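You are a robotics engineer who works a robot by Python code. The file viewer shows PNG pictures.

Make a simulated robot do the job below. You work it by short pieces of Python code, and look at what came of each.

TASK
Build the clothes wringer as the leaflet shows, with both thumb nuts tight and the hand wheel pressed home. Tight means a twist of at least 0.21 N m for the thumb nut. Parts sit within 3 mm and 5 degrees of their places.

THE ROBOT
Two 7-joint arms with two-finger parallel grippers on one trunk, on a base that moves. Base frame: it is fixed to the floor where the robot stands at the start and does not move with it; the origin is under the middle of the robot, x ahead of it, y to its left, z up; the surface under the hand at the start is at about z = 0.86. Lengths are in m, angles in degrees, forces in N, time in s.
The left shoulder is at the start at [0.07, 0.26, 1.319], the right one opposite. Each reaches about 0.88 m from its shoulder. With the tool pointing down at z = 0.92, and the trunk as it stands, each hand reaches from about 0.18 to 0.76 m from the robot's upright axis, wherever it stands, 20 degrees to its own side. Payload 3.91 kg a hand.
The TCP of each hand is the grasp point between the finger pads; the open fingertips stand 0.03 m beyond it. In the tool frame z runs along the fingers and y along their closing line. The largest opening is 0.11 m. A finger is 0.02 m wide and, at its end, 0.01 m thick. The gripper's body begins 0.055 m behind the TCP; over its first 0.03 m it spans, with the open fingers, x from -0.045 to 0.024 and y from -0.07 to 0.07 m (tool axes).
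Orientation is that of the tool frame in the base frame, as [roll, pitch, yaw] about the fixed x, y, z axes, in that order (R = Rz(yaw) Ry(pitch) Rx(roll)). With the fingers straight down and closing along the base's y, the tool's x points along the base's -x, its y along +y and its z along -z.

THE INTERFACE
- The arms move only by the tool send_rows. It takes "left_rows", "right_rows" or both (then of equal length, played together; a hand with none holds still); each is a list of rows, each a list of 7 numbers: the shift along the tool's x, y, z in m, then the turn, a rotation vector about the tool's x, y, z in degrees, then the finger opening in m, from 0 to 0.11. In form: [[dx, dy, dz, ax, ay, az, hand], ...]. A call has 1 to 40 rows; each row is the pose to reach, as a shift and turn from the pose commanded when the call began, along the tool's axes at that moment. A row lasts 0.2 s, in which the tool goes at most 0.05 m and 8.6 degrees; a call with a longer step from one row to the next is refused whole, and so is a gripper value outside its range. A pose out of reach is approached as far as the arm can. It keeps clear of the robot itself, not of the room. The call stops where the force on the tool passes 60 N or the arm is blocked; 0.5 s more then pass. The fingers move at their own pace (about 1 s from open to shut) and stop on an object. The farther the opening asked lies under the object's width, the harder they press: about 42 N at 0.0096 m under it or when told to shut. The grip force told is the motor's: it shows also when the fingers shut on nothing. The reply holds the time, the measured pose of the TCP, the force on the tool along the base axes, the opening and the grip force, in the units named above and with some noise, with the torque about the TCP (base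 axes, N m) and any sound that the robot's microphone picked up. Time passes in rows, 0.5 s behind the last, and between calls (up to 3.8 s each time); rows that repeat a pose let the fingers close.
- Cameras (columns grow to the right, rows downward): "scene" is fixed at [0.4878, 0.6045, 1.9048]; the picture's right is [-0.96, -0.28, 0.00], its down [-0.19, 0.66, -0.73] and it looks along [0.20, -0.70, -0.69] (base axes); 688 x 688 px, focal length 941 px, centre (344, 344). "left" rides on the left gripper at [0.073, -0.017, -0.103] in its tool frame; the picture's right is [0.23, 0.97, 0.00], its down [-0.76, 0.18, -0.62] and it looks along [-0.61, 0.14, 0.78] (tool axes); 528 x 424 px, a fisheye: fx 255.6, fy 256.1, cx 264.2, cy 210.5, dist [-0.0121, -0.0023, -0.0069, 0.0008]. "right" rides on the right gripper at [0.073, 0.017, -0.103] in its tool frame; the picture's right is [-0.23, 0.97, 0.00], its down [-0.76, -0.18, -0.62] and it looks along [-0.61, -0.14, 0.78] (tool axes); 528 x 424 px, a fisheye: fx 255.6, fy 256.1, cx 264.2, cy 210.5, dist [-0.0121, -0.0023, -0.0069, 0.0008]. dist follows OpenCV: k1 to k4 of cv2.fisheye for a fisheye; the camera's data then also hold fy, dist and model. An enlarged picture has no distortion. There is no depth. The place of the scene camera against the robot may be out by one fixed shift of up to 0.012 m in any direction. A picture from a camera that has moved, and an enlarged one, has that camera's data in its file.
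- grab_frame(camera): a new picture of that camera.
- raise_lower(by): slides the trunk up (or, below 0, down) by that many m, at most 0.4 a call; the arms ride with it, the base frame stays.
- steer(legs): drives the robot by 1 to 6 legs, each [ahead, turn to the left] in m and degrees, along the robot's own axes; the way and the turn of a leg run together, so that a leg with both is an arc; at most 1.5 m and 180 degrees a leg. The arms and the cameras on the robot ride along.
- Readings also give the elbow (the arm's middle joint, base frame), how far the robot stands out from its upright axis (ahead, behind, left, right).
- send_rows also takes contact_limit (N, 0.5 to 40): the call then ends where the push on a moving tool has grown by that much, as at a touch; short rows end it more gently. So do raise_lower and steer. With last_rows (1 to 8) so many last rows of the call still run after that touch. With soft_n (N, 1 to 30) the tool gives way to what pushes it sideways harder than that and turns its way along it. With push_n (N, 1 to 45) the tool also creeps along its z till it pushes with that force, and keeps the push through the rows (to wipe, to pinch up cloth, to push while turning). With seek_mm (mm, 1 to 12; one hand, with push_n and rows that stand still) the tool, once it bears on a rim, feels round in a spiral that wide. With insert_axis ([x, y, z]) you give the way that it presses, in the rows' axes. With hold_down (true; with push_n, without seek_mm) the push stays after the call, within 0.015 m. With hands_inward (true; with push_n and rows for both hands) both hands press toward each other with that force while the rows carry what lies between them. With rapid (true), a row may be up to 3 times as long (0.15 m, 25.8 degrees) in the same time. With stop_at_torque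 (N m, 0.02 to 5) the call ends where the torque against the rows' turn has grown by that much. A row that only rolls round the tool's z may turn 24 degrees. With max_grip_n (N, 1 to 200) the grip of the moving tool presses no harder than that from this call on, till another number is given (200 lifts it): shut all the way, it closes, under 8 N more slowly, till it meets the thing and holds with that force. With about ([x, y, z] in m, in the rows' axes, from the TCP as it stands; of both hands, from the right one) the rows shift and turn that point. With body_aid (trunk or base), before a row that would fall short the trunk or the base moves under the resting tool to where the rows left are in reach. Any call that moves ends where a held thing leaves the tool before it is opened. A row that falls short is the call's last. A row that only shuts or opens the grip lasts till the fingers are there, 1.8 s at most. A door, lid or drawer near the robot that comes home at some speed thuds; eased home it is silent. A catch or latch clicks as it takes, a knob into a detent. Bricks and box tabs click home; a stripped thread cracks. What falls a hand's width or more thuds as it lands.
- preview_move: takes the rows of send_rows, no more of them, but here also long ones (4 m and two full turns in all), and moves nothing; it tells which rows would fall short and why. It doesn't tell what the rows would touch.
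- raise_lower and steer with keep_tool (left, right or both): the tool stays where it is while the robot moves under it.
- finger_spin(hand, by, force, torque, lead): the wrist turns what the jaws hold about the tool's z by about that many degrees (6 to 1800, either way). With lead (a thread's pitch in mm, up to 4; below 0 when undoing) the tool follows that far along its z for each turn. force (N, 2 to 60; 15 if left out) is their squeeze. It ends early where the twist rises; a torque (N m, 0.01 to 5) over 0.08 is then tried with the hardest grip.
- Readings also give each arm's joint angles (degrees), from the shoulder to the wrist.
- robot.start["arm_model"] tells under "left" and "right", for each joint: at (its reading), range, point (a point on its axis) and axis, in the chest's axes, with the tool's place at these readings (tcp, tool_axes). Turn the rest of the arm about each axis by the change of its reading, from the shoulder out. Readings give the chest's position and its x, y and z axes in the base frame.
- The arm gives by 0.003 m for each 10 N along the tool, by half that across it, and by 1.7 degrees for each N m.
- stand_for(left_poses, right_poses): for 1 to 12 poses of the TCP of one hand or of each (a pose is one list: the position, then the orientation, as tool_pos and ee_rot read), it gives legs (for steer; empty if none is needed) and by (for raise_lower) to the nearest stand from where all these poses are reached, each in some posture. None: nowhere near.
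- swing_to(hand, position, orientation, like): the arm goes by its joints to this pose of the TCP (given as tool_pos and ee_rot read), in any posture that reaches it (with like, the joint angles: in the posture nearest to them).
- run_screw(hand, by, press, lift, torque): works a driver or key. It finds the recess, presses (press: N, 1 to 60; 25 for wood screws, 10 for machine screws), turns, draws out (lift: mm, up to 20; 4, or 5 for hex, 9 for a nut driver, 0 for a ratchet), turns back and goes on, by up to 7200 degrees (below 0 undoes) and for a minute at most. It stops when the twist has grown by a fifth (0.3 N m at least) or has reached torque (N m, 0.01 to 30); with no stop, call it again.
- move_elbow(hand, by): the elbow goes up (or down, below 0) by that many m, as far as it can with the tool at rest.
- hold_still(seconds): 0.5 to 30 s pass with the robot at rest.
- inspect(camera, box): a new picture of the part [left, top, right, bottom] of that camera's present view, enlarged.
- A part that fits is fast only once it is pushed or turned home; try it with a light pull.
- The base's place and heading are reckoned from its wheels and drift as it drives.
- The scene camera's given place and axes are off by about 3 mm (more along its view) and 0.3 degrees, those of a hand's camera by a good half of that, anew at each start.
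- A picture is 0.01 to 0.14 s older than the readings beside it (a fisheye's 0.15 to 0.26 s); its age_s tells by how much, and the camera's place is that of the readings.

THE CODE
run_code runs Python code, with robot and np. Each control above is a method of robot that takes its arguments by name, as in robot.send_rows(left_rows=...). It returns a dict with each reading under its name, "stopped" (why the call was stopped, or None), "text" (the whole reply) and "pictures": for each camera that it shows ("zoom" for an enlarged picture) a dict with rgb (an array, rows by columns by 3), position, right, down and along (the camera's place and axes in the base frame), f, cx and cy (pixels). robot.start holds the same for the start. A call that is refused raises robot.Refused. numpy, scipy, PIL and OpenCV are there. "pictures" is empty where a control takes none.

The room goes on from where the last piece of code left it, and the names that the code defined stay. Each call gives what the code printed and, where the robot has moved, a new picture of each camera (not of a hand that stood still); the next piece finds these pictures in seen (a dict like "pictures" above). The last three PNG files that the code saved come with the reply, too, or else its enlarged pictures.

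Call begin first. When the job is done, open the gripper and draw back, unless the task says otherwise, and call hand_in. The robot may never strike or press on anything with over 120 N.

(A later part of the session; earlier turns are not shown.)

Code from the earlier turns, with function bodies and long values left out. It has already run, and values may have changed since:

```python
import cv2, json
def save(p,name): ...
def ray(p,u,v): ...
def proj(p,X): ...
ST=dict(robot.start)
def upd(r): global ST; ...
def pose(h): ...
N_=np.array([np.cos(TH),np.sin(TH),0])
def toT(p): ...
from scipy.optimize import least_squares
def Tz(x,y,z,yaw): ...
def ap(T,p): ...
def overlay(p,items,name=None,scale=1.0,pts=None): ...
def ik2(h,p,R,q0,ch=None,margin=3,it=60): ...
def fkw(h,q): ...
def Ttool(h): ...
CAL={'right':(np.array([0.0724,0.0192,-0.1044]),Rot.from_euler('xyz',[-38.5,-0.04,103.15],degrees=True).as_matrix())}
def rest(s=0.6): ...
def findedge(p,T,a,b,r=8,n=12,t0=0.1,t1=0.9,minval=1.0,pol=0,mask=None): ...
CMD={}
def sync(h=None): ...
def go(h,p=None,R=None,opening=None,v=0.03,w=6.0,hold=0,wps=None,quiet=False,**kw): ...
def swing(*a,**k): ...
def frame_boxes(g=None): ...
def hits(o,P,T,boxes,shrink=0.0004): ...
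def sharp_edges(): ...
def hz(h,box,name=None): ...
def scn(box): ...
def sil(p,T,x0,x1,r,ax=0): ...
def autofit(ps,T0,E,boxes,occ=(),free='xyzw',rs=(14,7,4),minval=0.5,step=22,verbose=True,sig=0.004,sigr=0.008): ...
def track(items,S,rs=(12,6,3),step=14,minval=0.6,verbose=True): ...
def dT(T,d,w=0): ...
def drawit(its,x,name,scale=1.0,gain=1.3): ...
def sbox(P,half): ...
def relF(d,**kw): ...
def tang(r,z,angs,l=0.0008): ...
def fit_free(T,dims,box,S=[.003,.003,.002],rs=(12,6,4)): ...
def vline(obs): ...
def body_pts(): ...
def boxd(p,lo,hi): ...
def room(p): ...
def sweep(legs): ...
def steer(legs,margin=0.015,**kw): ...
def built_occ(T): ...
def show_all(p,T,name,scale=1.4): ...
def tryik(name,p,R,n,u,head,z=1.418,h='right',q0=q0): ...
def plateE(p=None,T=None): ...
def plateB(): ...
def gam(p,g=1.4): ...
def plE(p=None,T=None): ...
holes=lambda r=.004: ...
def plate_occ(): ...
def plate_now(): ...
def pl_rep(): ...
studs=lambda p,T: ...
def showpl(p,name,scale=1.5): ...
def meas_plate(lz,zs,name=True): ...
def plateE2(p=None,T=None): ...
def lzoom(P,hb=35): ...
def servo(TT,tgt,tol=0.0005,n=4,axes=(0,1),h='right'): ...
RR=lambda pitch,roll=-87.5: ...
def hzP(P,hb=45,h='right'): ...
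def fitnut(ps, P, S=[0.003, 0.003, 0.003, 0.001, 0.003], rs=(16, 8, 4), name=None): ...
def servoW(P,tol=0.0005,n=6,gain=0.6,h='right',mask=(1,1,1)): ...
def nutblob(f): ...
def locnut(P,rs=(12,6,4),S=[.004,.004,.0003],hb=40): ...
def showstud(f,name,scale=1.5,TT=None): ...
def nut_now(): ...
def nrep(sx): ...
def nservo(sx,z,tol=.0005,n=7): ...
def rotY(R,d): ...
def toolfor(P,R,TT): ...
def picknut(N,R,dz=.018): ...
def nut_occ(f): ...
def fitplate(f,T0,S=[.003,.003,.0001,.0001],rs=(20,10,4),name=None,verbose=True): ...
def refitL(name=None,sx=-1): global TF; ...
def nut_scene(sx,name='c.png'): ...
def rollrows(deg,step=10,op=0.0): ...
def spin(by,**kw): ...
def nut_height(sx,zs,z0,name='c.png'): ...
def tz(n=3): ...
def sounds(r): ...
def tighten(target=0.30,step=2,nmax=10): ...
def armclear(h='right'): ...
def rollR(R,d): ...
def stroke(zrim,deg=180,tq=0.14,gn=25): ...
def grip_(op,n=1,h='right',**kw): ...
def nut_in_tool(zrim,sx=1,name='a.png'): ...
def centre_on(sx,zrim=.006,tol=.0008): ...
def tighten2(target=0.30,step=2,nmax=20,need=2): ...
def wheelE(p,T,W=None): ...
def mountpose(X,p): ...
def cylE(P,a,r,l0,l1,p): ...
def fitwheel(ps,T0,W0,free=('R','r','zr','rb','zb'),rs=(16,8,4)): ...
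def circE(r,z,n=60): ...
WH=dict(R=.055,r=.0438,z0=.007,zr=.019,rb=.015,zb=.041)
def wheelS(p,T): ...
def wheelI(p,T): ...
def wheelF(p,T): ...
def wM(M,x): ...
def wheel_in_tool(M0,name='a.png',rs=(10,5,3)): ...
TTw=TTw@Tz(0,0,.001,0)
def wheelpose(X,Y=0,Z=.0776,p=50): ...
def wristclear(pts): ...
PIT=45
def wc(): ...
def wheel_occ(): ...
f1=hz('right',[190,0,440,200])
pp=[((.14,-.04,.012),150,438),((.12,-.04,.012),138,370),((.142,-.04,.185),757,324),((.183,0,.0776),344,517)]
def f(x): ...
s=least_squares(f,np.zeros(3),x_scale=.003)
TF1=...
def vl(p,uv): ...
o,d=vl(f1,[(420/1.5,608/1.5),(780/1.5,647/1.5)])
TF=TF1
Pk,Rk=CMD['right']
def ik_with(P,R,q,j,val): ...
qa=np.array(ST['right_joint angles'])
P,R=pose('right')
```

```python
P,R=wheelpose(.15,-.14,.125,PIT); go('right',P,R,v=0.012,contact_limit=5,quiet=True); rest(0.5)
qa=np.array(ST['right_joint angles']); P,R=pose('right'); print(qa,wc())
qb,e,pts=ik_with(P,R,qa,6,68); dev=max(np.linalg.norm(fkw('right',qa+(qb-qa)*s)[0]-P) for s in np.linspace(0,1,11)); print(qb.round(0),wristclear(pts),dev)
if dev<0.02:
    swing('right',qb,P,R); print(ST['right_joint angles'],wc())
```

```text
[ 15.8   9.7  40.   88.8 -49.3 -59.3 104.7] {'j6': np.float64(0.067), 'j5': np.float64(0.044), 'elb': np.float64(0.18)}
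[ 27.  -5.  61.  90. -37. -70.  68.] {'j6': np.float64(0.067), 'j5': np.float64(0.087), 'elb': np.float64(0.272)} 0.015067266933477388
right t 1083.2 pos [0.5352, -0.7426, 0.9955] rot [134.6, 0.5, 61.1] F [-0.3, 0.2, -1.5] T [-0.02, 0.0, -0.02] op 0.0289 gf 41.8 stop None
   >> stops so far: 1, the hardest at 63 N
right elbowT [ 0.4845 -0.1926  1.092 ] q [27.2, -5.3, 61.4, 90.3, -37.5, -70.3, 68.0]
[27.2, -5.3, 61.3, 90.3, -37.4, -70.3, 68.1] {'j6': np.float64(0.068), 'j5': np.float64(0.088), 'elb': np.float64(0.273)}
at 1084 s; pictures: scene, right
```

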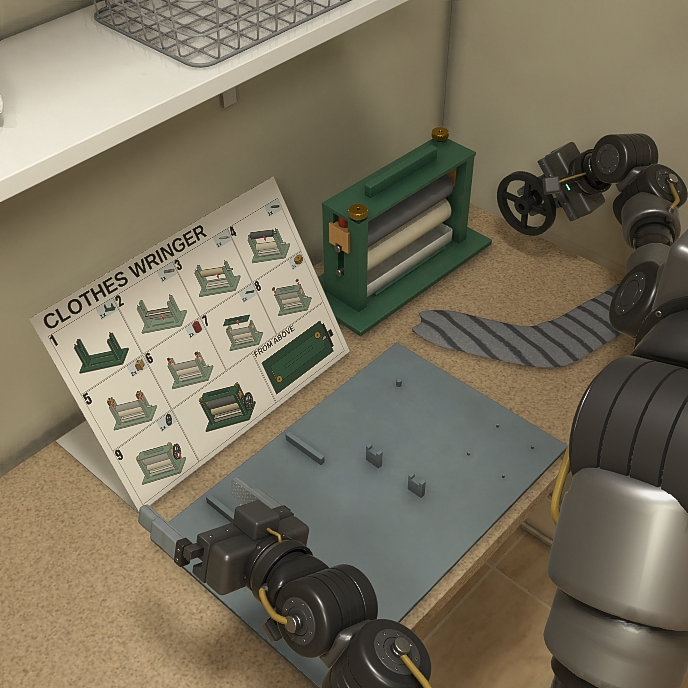

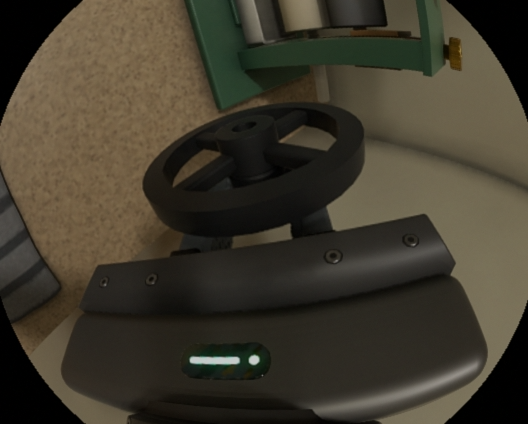

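```python
def wheel_now(): return np.linalg.inv(TF)@Ttool('right')@TTw
def wrep():
    M=wheel_now(); print('hub',((M[:3,3]-[0,0,.0776])*1000).round(1),'axis',M[:3,2].round(3),'F',(TF[:3,:3].T@np.array(ST['right_force'])).round(1),'Tq',(TF[:3,:3].T@np.array(ST['right_ft_torque'])).round(2),{k:float(v) for k,v in wc().items()}); return M
for X,Y,Z in((.17,-.115,.095),(.184,-.085,.085),(.19,-.065,.079),(.19,-.03,.0776)):
    r=go('right',*wheelpose(X,Y,Z,PIT),v=0.008,contact_limit=4,quiet=True); rest(0.5); wrep()
    if r['stopped'] or min(wc().values())<0.012: break
print(ST['right_joint angles'])
f1=hz('right',[160,0,400,200]); show_all(f1,TF,'a.png',1.5)
zs=scn(sbox(ap(TF,[.19,-.03,.1]),80)); save(gam(zs,1.4),'b.png')
```

```text
hub [ 170.2 -115.5   17.9] axis [ 1.    -0.003  0.002] F [-0.  -0.1 -0.7] Tq [-0.01 -0.03  0.06] {'j6': 0.047, 'j5': 0.069, 'elb': 0.24}
hub [183.1 -85.1   7. ] axis [ 1.    -0.003  0.002] F [-1.2  0.5 -0.9] Tq [ 0.   -0.02 -0.  ] {'j6': 0.032, 'j5': 0.055, 'elb': 0.212}
hub [189.3 -64.6   1.3] axis [ 1.    -0.003  0.   ] F [ 0.6 -0.5 -0.8] Tq [ 0.02 -0.04  0.03] {'j6': 0.025, 'j5': 0.048, 'elb': 0.196}
hub [188.9 -30.5  -0.6] axis [ 1.    -0.005  0.   ] F [ 0.7 -0.2 -0.8] Tq [-0.01 -0.   -0.03] {'j6': 0.024, 'j5': 0.047, 'elb': 0.177}
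[36.1, 10.1, 47.3, 51.1, -17.5, -49.0, 59.8]
at 1093 s; pictures: scene, right, a.png, b.png
```

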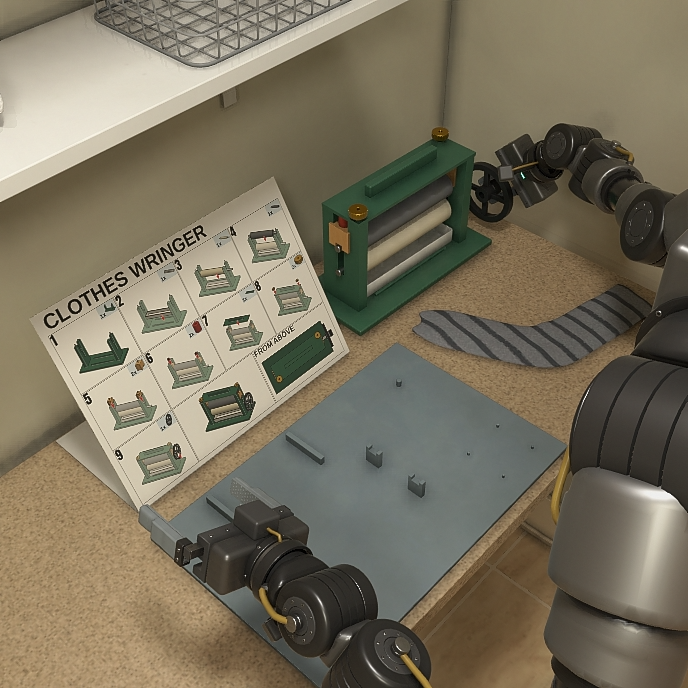

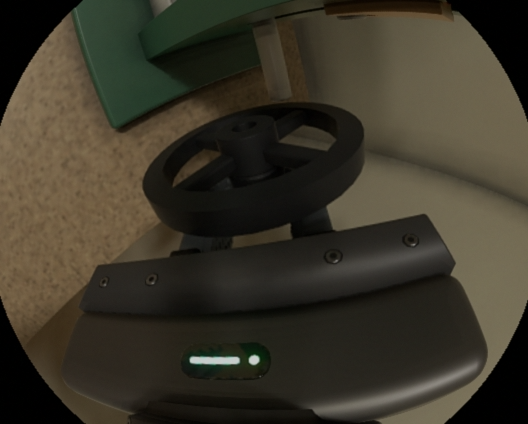

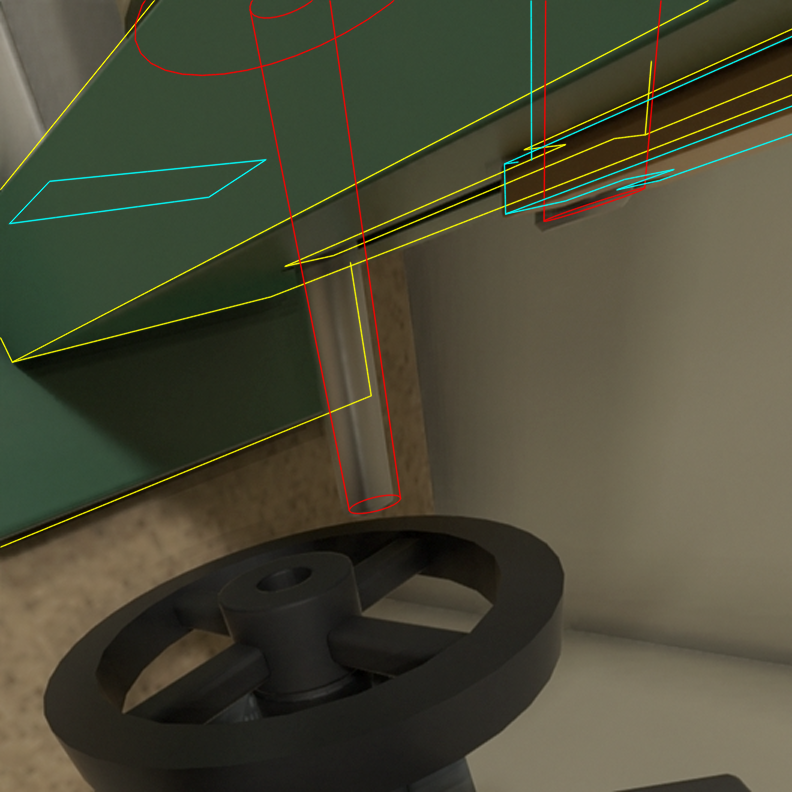

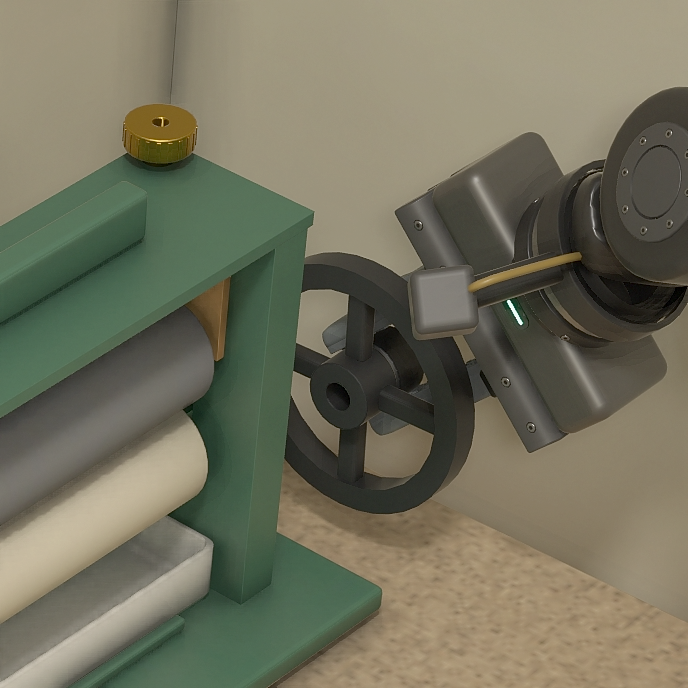

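```python
AX=dict(r=.006,tip=.183)
def axleE(p,T): # T = frame
    E=sil(p,T@Tz(0,0,.0776,0),.146,AX['tip']-.003,AX['r']); return [(tuple(np.array(a)+[0,0,.0776]),tuple(np.array(b)+[0,0,.0776])) for a,b in E]
def wheelSc(p,T):
    A=np.linspace(0,2*np.pi,48,endpoint=False)
    o=ap(np.linalg.inv(T),p['position']); a0=np.arctan2(o[1],o[0])
    return tang(WH['R'],WH['z0'],a0+np.pi+np.linspace(-1.4,1.4,22),.0012)+tang(WH['r'],WH['z0'],a0+np.linspace(-1.2,1.2,16),.0012)+tang(WH['R'],WH['zr'],a0+np.linspace(-1.2,1.2,16),.0012)+tang(.0062,0,A[::4],.0006)
def meas_wheel(update=True,rs=(14,7,3),draw=True):
    global TF
    fa=hz('right',[90,0,400,170]); fb=hzP(ap(TF,[.172,0,.0776]),45); zs=scn(sbox(ap(TF,[.19,-.01,.09]),60)); RF=TF[:3,:3]
    Fx=lambda x: dT(TF,RF@x[:3],x[3]); Tt=Ttool('right'); Tw_=Tt@TTw
    its=[dict(p=fa,T=Fx,E=sharp_edges(),B=frame_boxes(),occ=lambda x:built_occ(Fx(x))+[wheel_occ(),(Fx(x),[((.14,-.008,.069),(.186,.008,.086))])]),
         dict(p=fb,T=Fx,E=axleE,occ=lambda x:[(Fx(x),frame_boxes())]),
         dict(p=zs,T=lambda x:TF@np.linalg.inv(Fx(x))@Tw_,E=wheelSc,minlen=2,occ=lambda x:[(TF,frame_boxes()),(Tt,[((.055,.0,-.125),(.095,.035,-.085))])])]
    x=track(its,[.003,.003,.003,.002],rs=rs,step=9)
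    if draw: drawit([its[0]],x,'a.png',1.4,1.6); drawit([its[1]],x,'b.png',1.4,1.8); drawit([its[2]],x,'c.png',1.2,1.6)
    if update: TF=Fx(x)
    return wrep()
M=meas_wheel()
```

```text
x [ 0.2  0.8 -2.1 -3. ] sd [0.1 0.3 0.1 1.5] [(180, 177), (69, 49), (22, 10)]
hub [188.8 -30.8   1.5] axis [ 1.    -0.002  0.   ] F [ 0.7 -0.2 -0.8] Tq [-0.01 -0.   -0.03] {'j6': 0.024, 'j5': 0.047, 'elb': 0.177}
at 1093 s; pictures: a.png, b.png, c.png
```

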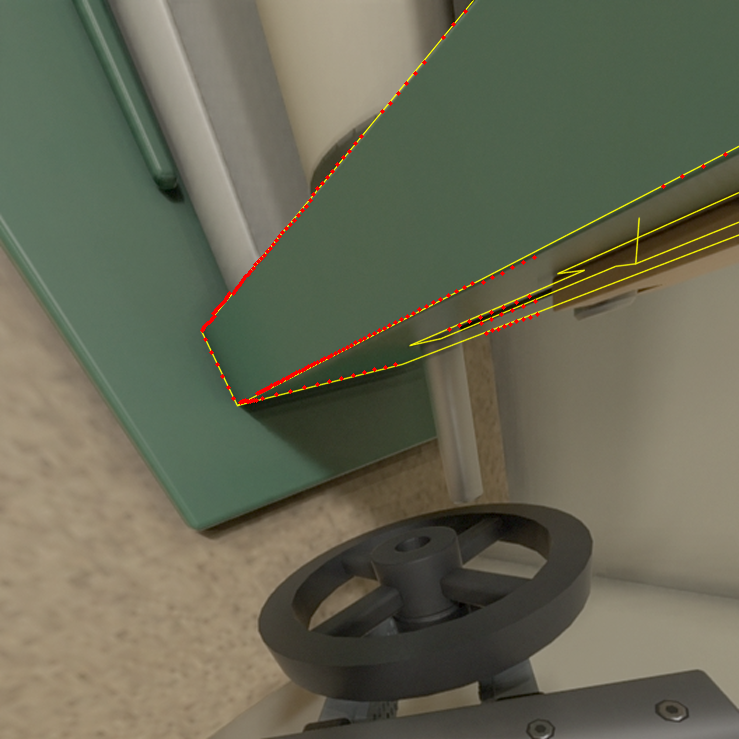

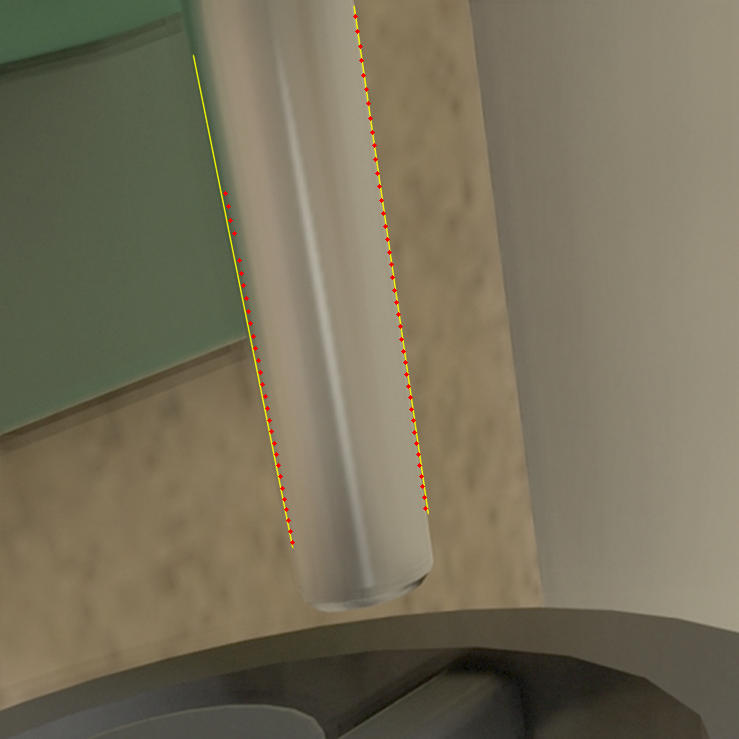

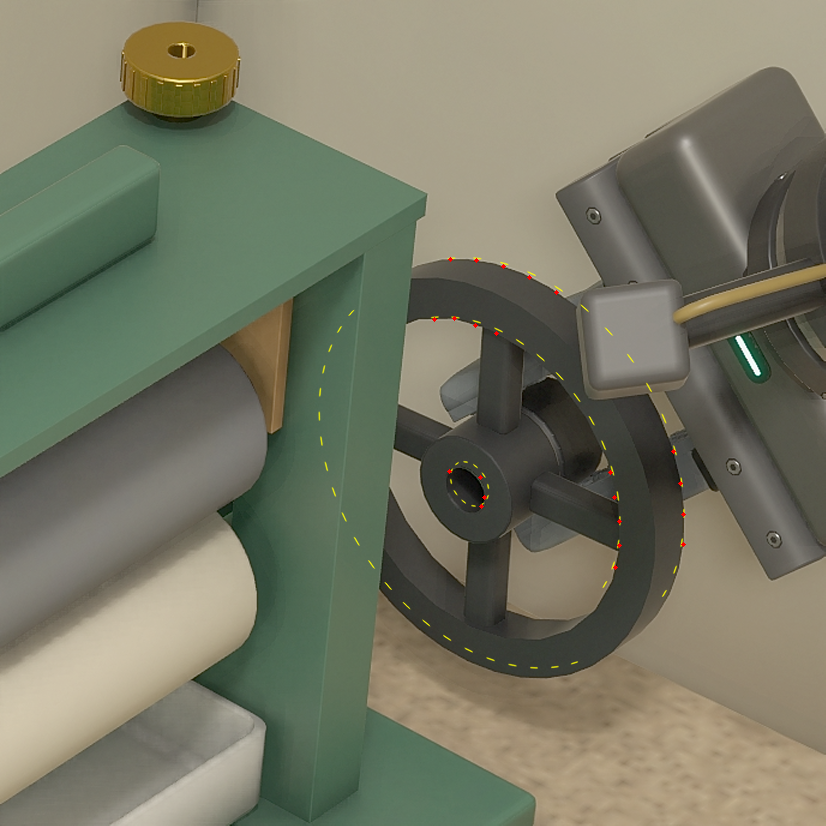

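```python
zs=scn(sbox(ap(TF,[.195,-.03,.0776]),48)); Tw_=Ttool('right')@TTw
W0=dict(WH)
def fitdims(p,T0,rs=(14,8,4,3)):
    keys=('R','r','z0','zr'); x=np.zeros(7); Tt=Ttool('right')
    oc=[(TF,frame_boxes()),(TF@Tz(0,0,.191,0),plateB()),(Tt,[((.052,-.002,-.13),(.098,.038,-.08))])]
    mask=lambda p,P:any(hits(p['position'],P,a,b,-0.002) for a,b in oc)
    mk=lambda x:(dT(T0,x[:3]),{**W0,**{k:W0[k]+v for k,v in zip(keys,x[3:])}})
    for r in rs:
        T,W=mk(x); o=ap(np.linalg.inv(T),p['position']); a0=np.arctan2(o[1],o[0]); D=[]
        for kr,kz,AA in(('R','z0',np.linspace(0,2*np.pi,60)),('r','z0',np.linspace(0,2*np.pi,60)),('R','zr',a0+np.linspace(-1.3,1.3,26)),('r','zr',a0+np.pi+np.linspace(-1.0,1.0,20)),('h','o',np.linspace(0,2*np.pi,16))):
            W.update(h=.0062,o=0)
            for a,b in tang(W[kr],W[kz],AA,.001):
                for u,v in findedge(p,T,a,b,r=r,n=1,t0=.5,t1=.5,minval=.5,mask=mask): D.append((u,v,kr,kz))
        def f(x):
            T,W=mk(x); W.update(h=.0062,o=0); Ti=np.linalg.inv(T); o=ap(Ti,p['position']); e=[]
            for u,v,kr,kz in D:
                d=Ti[:3,:3]@ray(p,u,v)[1]; q=o+d*(W[kz]-o[2])/d[2]; e.append((np.hypot(*q[:2])-W[kr])/.0003)
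            e=np.array(e); return np.r_[np.sign(e)*np.sqrt(np.log1p(e**2)),x/.003]
        s=least_squares(f,x,x_scale=.003); x=s.x
    T,W=mk(x); print((TF[:3,:3].T@x[:3]*1000).round(1),{k:round(W[k],4) for k in keys},len(D),int((np.abs(s.fun)<1).sum()))
    overlay(gam(p,1.9),[(T,circE(W['R'],W['z0'])+circE(W['r'],W['z0'])+circE(W['R'],W['zr'])+circE(.0062,0)+circE(.015,0),(255,255,0))],'a.png',1.4); return T,W
T_,W_=fitdims(zs,Tw_)
```

```text
[-1.4  0.  -1.4] {'R': np.float64(0.0562), 'r': np.float64(0.045), 'z0': np.float64(0.0062), 'zr': np.float64(0.0184)} 103 108
at 1093 s; pictures: a.png
```

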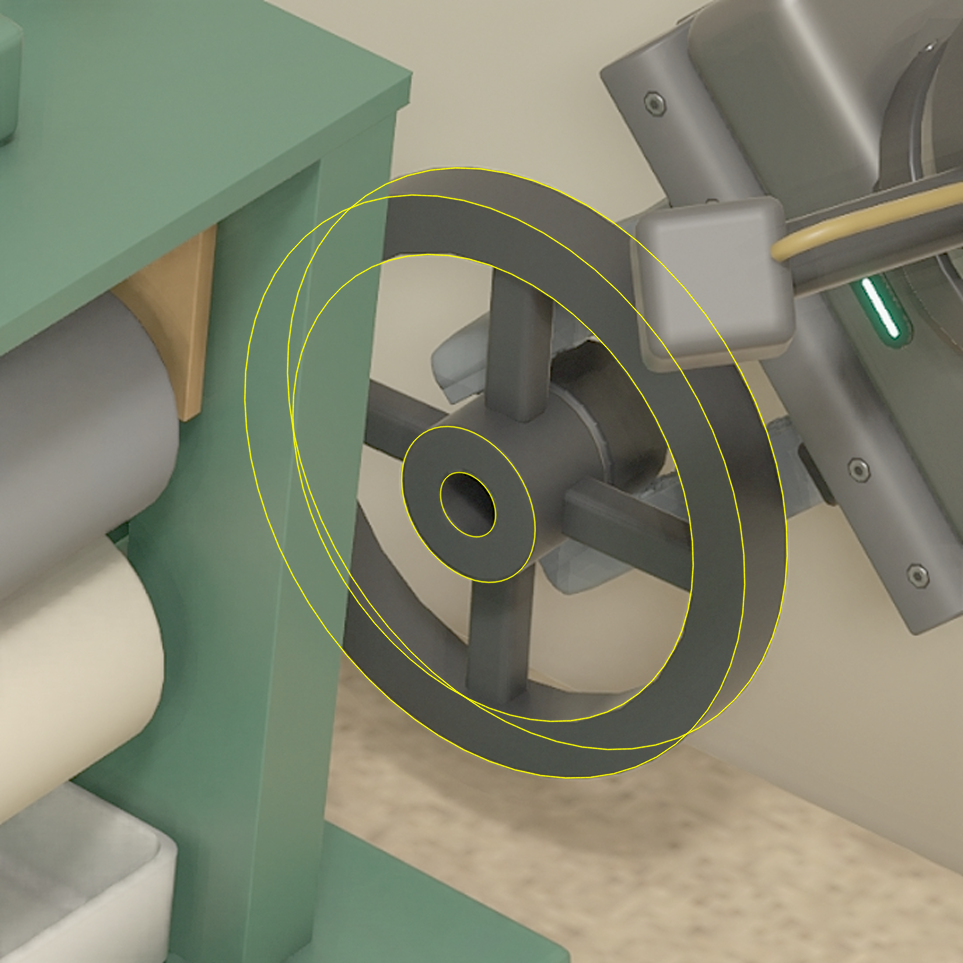

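```python
WH.update(R=.0562,r=.045,z0=.0061,zr=.0184)
M0=TTw.copy(); pc=CAL['right'][0]; M0[:3,3]=pc+(TTw[:3,3]-pc)*(.0562/.055)
TTw=wheel_in_tool(M0,'a.png',rs=(6,3)); 
M=meas_wheel(draw=False)
```

```text
x [-0.   0.2 -0.  -2.1  0.1] sd [0.1 0.  0.1 0.9 1.1] [(119, 117), (34, 23)]
hub in tool [33.3 -0.1 14.3] axis [-1.    -0.002  0.001]
x [ 0.2  0.1  0.6 -2.4] sd [0.1 0.3 0.1 1.5] [(179, 175), (70, 33), (42, 30)]
hub [189.6 -28.8  -1.1] axis [ 1.    -0.001  0.002] F [ 0.7 -0.2 -0.8] Tq [-0.01 -0.   -0.03] {'j6': 0.024, 'j5': 0.047, 'elb': 0.177}
at 1093 s; pictures: a.png, b.png
```

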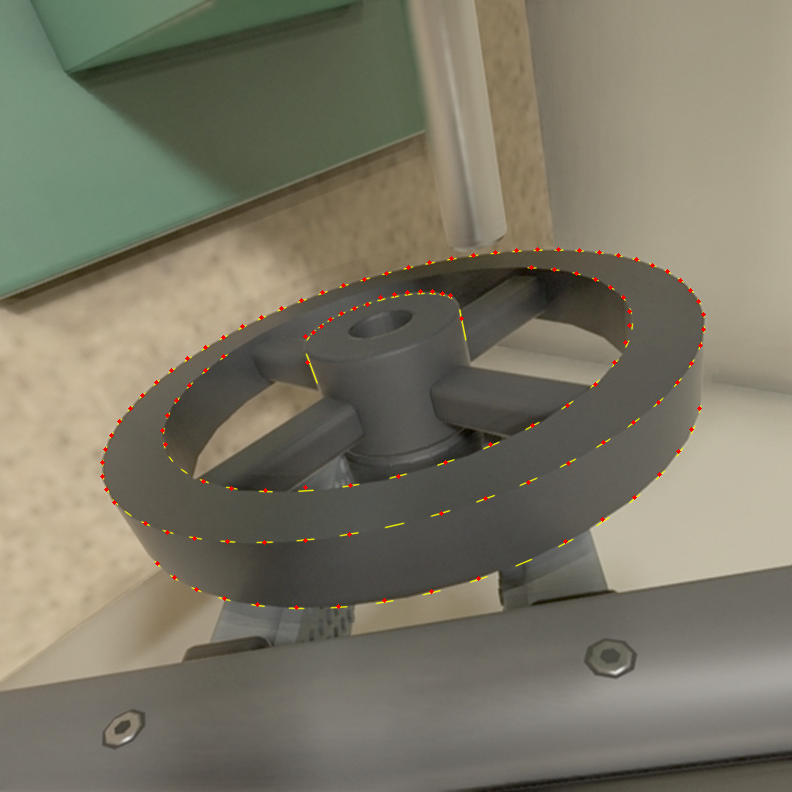

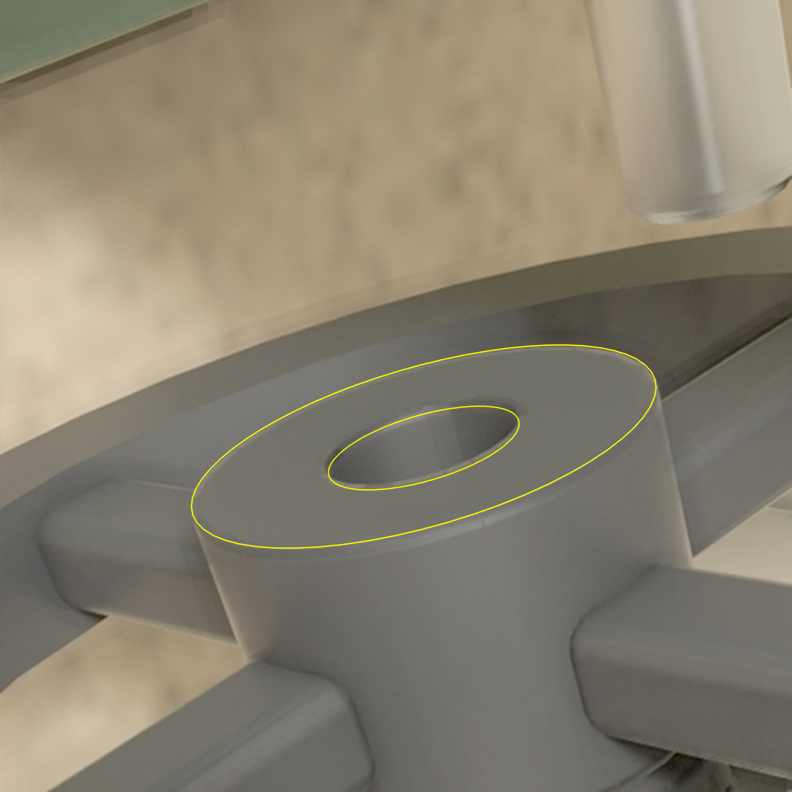

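```python
def wmove(d,**kw): return relF(d,quiet=True,**kw)
d=np.array([.188,0,.0776])-wheel_now()[:3,3]
r=wmove(d,v=0.005,contact_limit=3); rest(0.6); wrep()
M=meas_wheel()
```

```text
hub [188.4   0.8  -0.8] axis [ 1.    -0.001  0.002] F [-0.4  0.3 -0.3] Tq [-0.03 -0.01 -0.  ] {'j6': 0.023, 'j5': 0.046, 'elb': 0.159}
x [-0.   0.6 -0.9 -2.9] sd [0.1 0.2 0.1 1.2] [(108, 108), (88, 88), (9, 7)]
hub [188.4   0.7   0.1] axis [1.    0.002 0.002] F [-0.4  0.3 -0.3] Tq [-0.03 -0.01 -0.  ] {'j6': 0.023, 'j5': 0.046, 'elb': 0.159}
at 1095 s; pictures: scene, right, a.png, b.png, c.png
```

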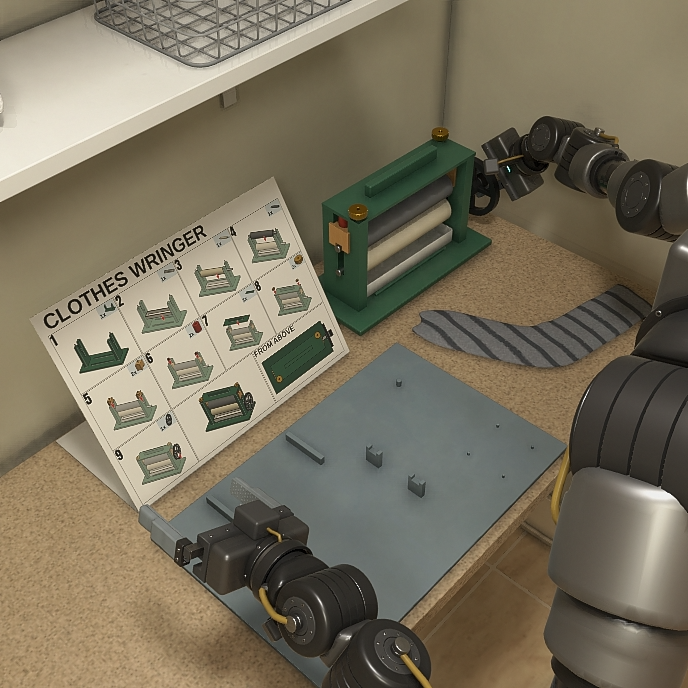

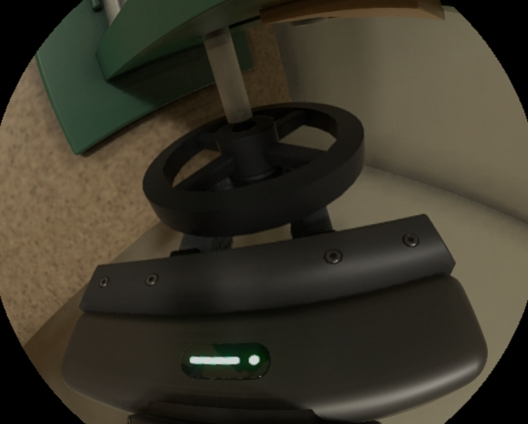

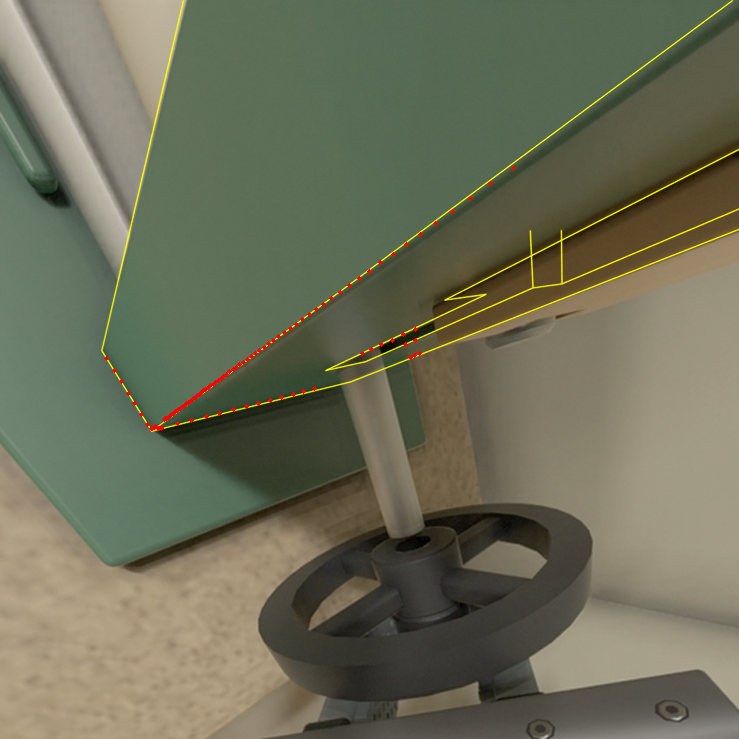

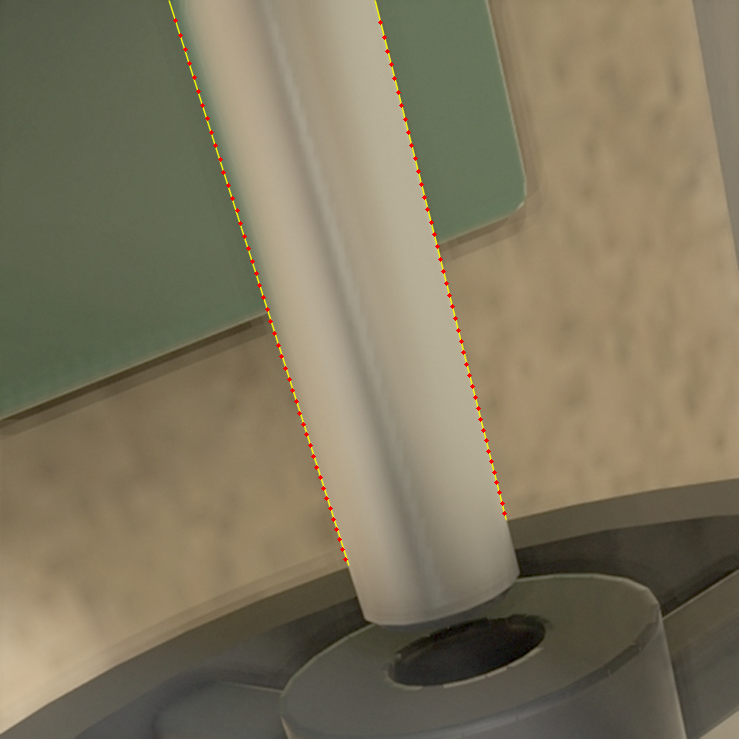

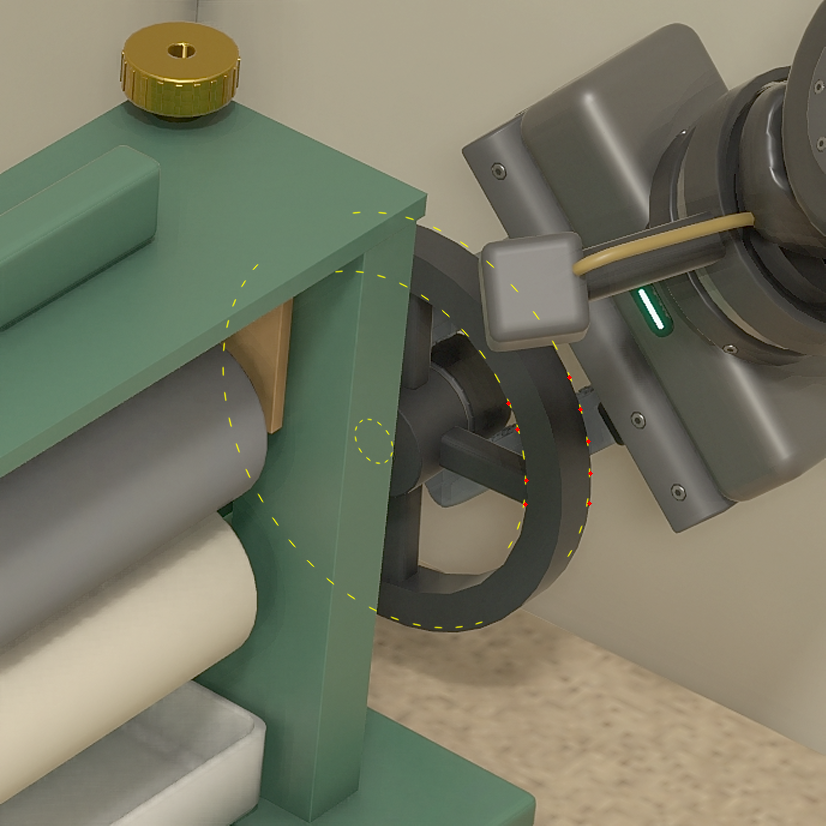

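```python
def roller_shift(name=None,rs=(20,10,4)):
    zs=scn(sbox(ap(TF,[0,0,.09]),95)); T0=TF@Tz(0,0,.0776,0)
    def E(p,T):
        o=ap(np.linalg.inv(T),p['position']); a0=np.arctan2(o[2],o[1]); out=[]
        for xx,r,AA in((.111,.024,a0+np.linspace(-.2,1.2,10)),(-.147,.005,np.linspace(0,2*np.pi,12,endpoint=False))):
            out+=[((xx,a[0],a[1]),(xx,b[0],b[1])) for a,b in tang(r,0,AA,.001)]
        return out
    return zs
zr0=scn(sbox(ap(TF,[0,0,.09]),95)); zl0=scn(sbox(ap(TF,[-.14,0,.09]),40))
wmove([-.003,-.0005,0],v=0.001,contact_limit=3); rest(0.5); wrep()
fb=hzP(ap(TF,[.18,0,.0776]),35); save(gam(fb,1.8),'a.png')
r=wmove([-.007,0,0],v=0.0005,contact_limit=4); rest(0.5); print(r['stopped'],sounds(r)); wrep()
fb=hzP(ap(TF,[.178,0,.0776]),35); save(gam(fb,1.8),'b.png')
zl=scn(sbox(ap(TF,[-.14,0,.09]),40)); save(np.hstack([gam(zl0,1.4)['rgb'],gam(zl,1.4)['rgb']]),'c.png')
```

```text
hub [187.8   0.9   1.6] axis [1.    0.002 0.002] F [ 0.1  0.7 -1.1] Tq [-0.   -0.04 -0.04] {'j6': 0.026, 'j5': 0.048, 'elb': 0.161}
right t 1100.8 pos [0.6419, -0.8336, 0.9491] rot [135.0, 0.2, 61.5] F [-1.5, 0.3, 0.4] T [0.03, -0.01, 0.0] op 0.0289 gf 41.9 stop stopped in row 14 (right hand): the force on the tool changed by as much as was asked; the commanded pose now lies on the row's line, as far along as the tool got
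   >> right joints allow a turn about the tool's z of: [240.0, -360.0] | stops so far: 1, the hardest at 63 N | stopped in row 14 (right hand): the force on the tool changed by as much as was asked; the commanded pose now lies on the row's line, as far along as the tool got
stopped in row 14 (right hand): the force on the tool changed by as much as was asked; the commanded pose now lies on the row's line, as far along as the tool got []
hub [180.2  -0.5   0.9] axis [1.    0.014 0.   ] F [-0.1 -3.9 -0.4] Tq [-0.05  0.03  0.08] {'j6': 0.031, 'j5': 0.052, 'elb': 0.165}
at 1101 s; pictures: scene, right, a.png, b.png, c.png
```

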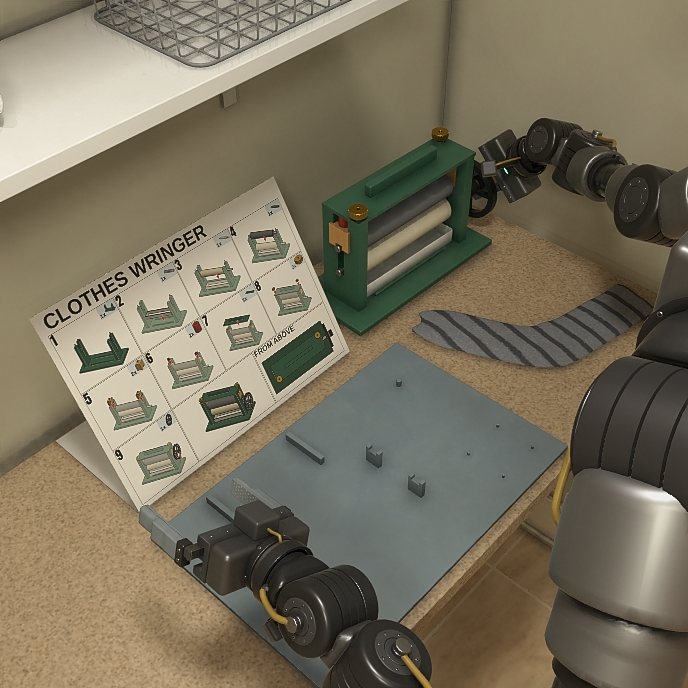

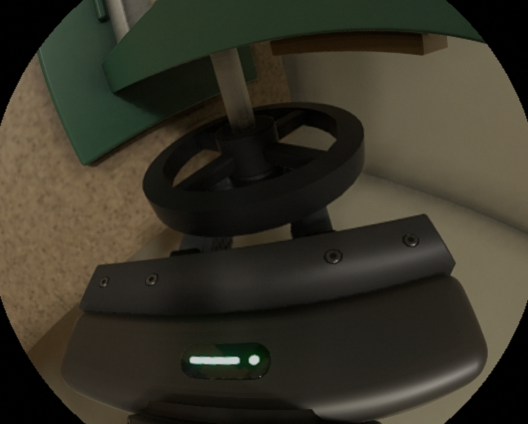

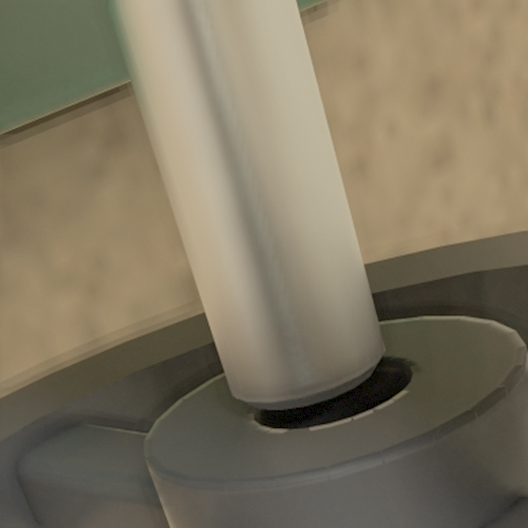

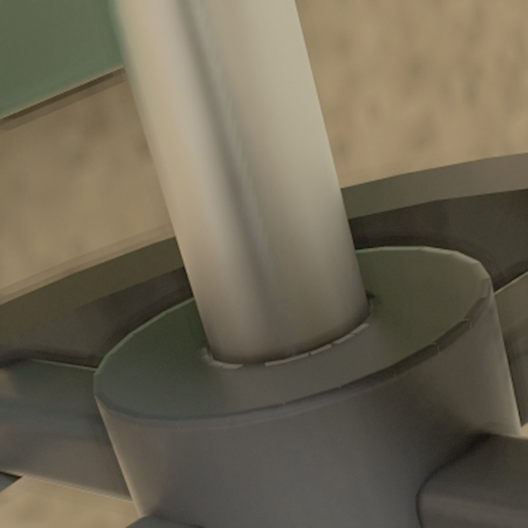

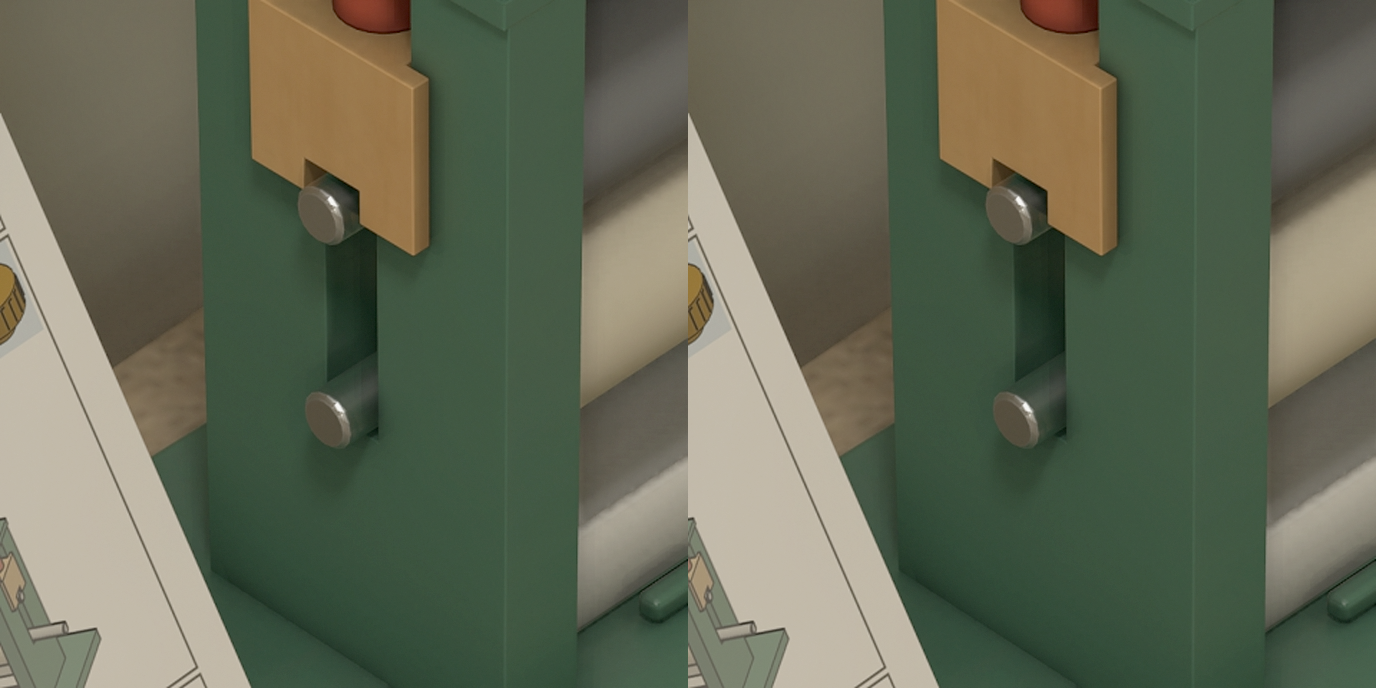

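```python
def axle_tips():
    z=scn(sbox(ap(TF,[-.14,0,.09]),40)); out=[]
    g0=zl0['rgb'].astype(np.float32); g1=z['rgb'].astype(np.float32)
    def mt(box):
        x0,y0,x1,y1=box; t=g0[y0:y1,x0:x1]; m=70; a=g1[max(0,y0-m):y1+m,max(0,x0-m):x1+m]
        r=cv2.matchTemplate(a,t,cv2.TM_CCOEFF_NORMED); _,v,_,l=cv2.minMaxLoc(r); return np.array([l[0]+max(0,x0-m)-x0,l[1]+max(0,y0-m)-y0]),v
    ux=proj(z,ap(TF,[-.146,0,.0776]))-proj(z,ap(TF,[-.147,0,.0776]))
    res={}
    for nm,b in(('cream',(300,388,350,450)),('grey',(294,184,342,246)),('block',(380,200,440,265)),('frame',(480,0,540,50))):
        d,v=mt(b); res[nm]=(round(float(d@ux/(ux@ux)),1),round(v,2))
    print('   shifts mm',res); return z
def fF(n=1):
    v=[]
    for i in range(n): rest(0.5); v.append(ST.get('right_mean force',ST['right_force']))
    return TF[:3,:3].T@np.mean(v,0)
def feed(dx,lim=6,v=0.0005):
    F=fF(); c=np.clip(np.array([0,F[1],F[2]+1.1])*0.00012,-.0008,.0008)
    if np.abs(c).max()>0.0002: wmove(c)
    r=wmove([dx,0,0],v=v,contact_limit=lim); s=sounds(r); F=fF(); print('F',F.round(1),'stop' if r['stopped'] else '',s); wrep(); return r
for i in range(3):
    r=feed(-.003); z=axle_tips()
    if r['stopped']: break
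fb=hz('right',[150,20,390,240]); save(gam(fb,1.8),'b.png')
```

```text
F [ 0.8 -2.2 -0.8]  []
hub [177.9  -1.7   1.6] axis [1.    0.012 0.002] F [ 1.4 -1.9  0.1] Tq [-0.   -0.01  0.06] {'j6': 0.034, 'j5': 0.055, 'elb': 0.168}
   shifts mm {'cream': (0.0, 1.0), 'grey': (0.0, 1.0), 'block': (0.0, 1.0), 'frame': (0.0, 0.94)}
F [ 0.8 -1.  -1.8]  []
hub [174.3  -0.9   2.3] axis [1.    0.01  0.004] F [ 1.  -0.8 -2.1] Tq [-0.02 -0.05  0.02] {'j6': 0.039, 'j5': 0.061, 'elb': 0.173}
   shifts mm {'cream': (0.0, 1.0), 'grey': (0.0, 1.0), 'block': (0.0, 1.0), 'frame': (0.0, 0.94)}
F [ 0.5 -1.  -1.1]  []
hub [170.4  -1.2   1.1] axis [1.    0.009 0.004] F [ 0.7 -0.6 -1.2] Tq [ 0.   -0.04  0.04] {'j6': 0.041, 'j5': 0.063, 'elb': 0.175}
   shifts mm {'cream': (0.0, 1.0), 'grey': (0.0, 1.0), 'block': (0.0, 1.0), 'frame': (0.0, 0.94)}
at 1109 s; pictures: scene, right, b.png
```

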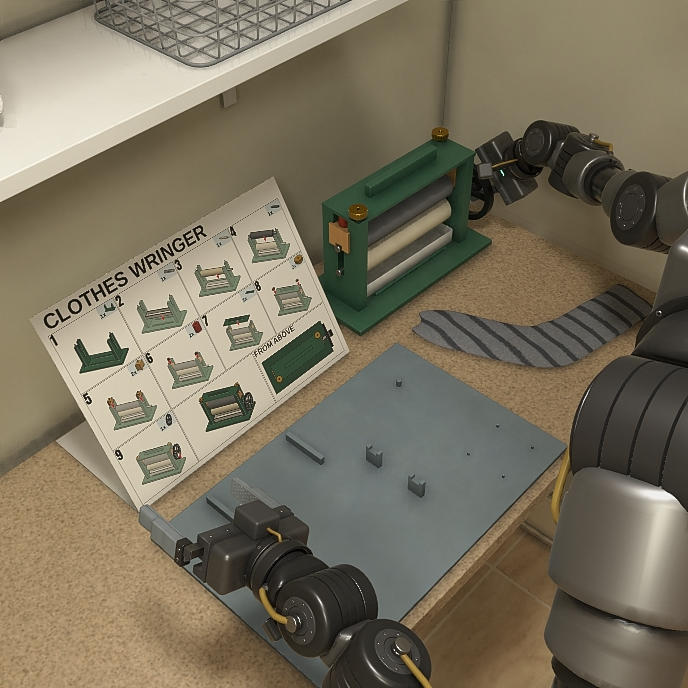

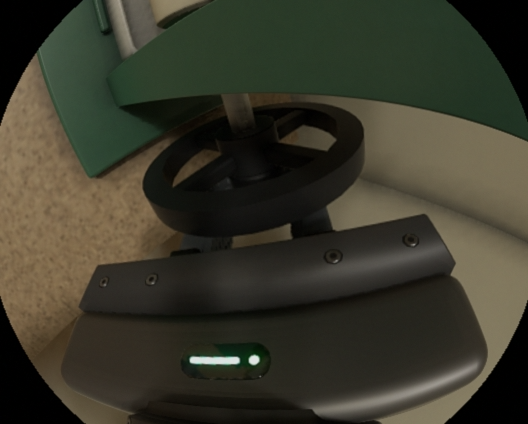

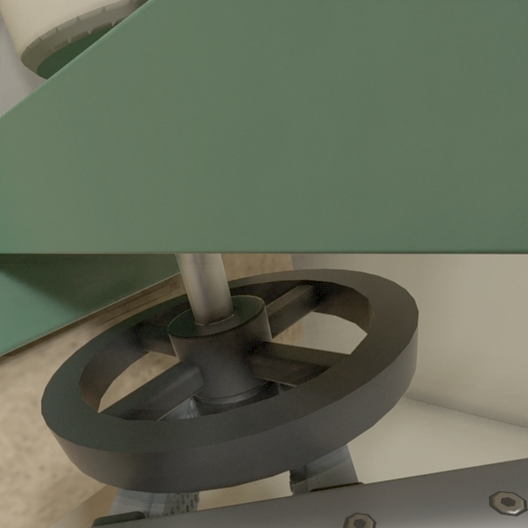

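```python
for i in range(5):
    r=feed(-.002,lim=6); z=axle_tips()
    if r['stopped'] or fF()[0]>4: break
fb=hz('right',[150,20,390,240]); save(gam(fb,1.8),'b.png'); save(gam(z,1.4),'c.png')
```

```text
F [ 0.  -0.2 -0.8]  []
hub [169.2  -0.8   1. ] axis [1.    0.009 0.004] F [ 0.3 -1.1 -1.8] Tq [-0.01  0.03  0.  ] {'j6': 0.044, 'j5': 0.065, 'elb': 0.178}
   shifts mm {'cream': (0.0, 1.0), 'grey': (0.0, 1.0), 'block': (0.0, 1.0), 'frame': (0.0, 0.94)}
F [ 0.9 -0.9 -2.1]  []
hub [166.8  -0.5   2.1] axis [1.    0.01  0.004] F [ 0.9 -1.4 -2.1] Tq [-0.03 -0.01 -0.01] {'j6': 0.045, 'j5': 0.067, 'elb': 0.179}
   shifts mm {'cream': (0.0, 1.0), 'grey': (0.0, 1.0), 'block': (0.0, 1.0), 'frame': (0.0, 0.94)}
F [ 2.9 -0.8 -2.6]  ['heard: snap']
hub [165.7  -1.    2.2] axis [ 1.     0.004 -0.003] F [ 3.5  0.3 -3.2] Tq [-0.04  0.17 -0.1 ] {'j6': 0.046, 'j5': 0.068, 'elb': 0.18}
   shifts mm {'cream': (0.0, 1.0), 'grey': (0.0, 1.0), 'block': (0.0, 1.0), 'frame': (0.0, 0.94)}
F [ 6.6  0.7 -1. ]  []
hub [165.6  -1.1   2.2] axis [ 1.     0.005 -0.002] F [ 7.1  0.3 -0.8] Tq [-0.04  0.14 -0.1 ] {'j6': 0.046, 'j5': 0.068, 'elb': 0.18}
   shifts mm {'cream': (0.0, 1.0), 'grey': (0.0, 0.99), 'block': (0.0, 1.0), 'frame': (0.0, 0.94)}
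at 1120 s; pictures: scene, right, b.png, c.png
```

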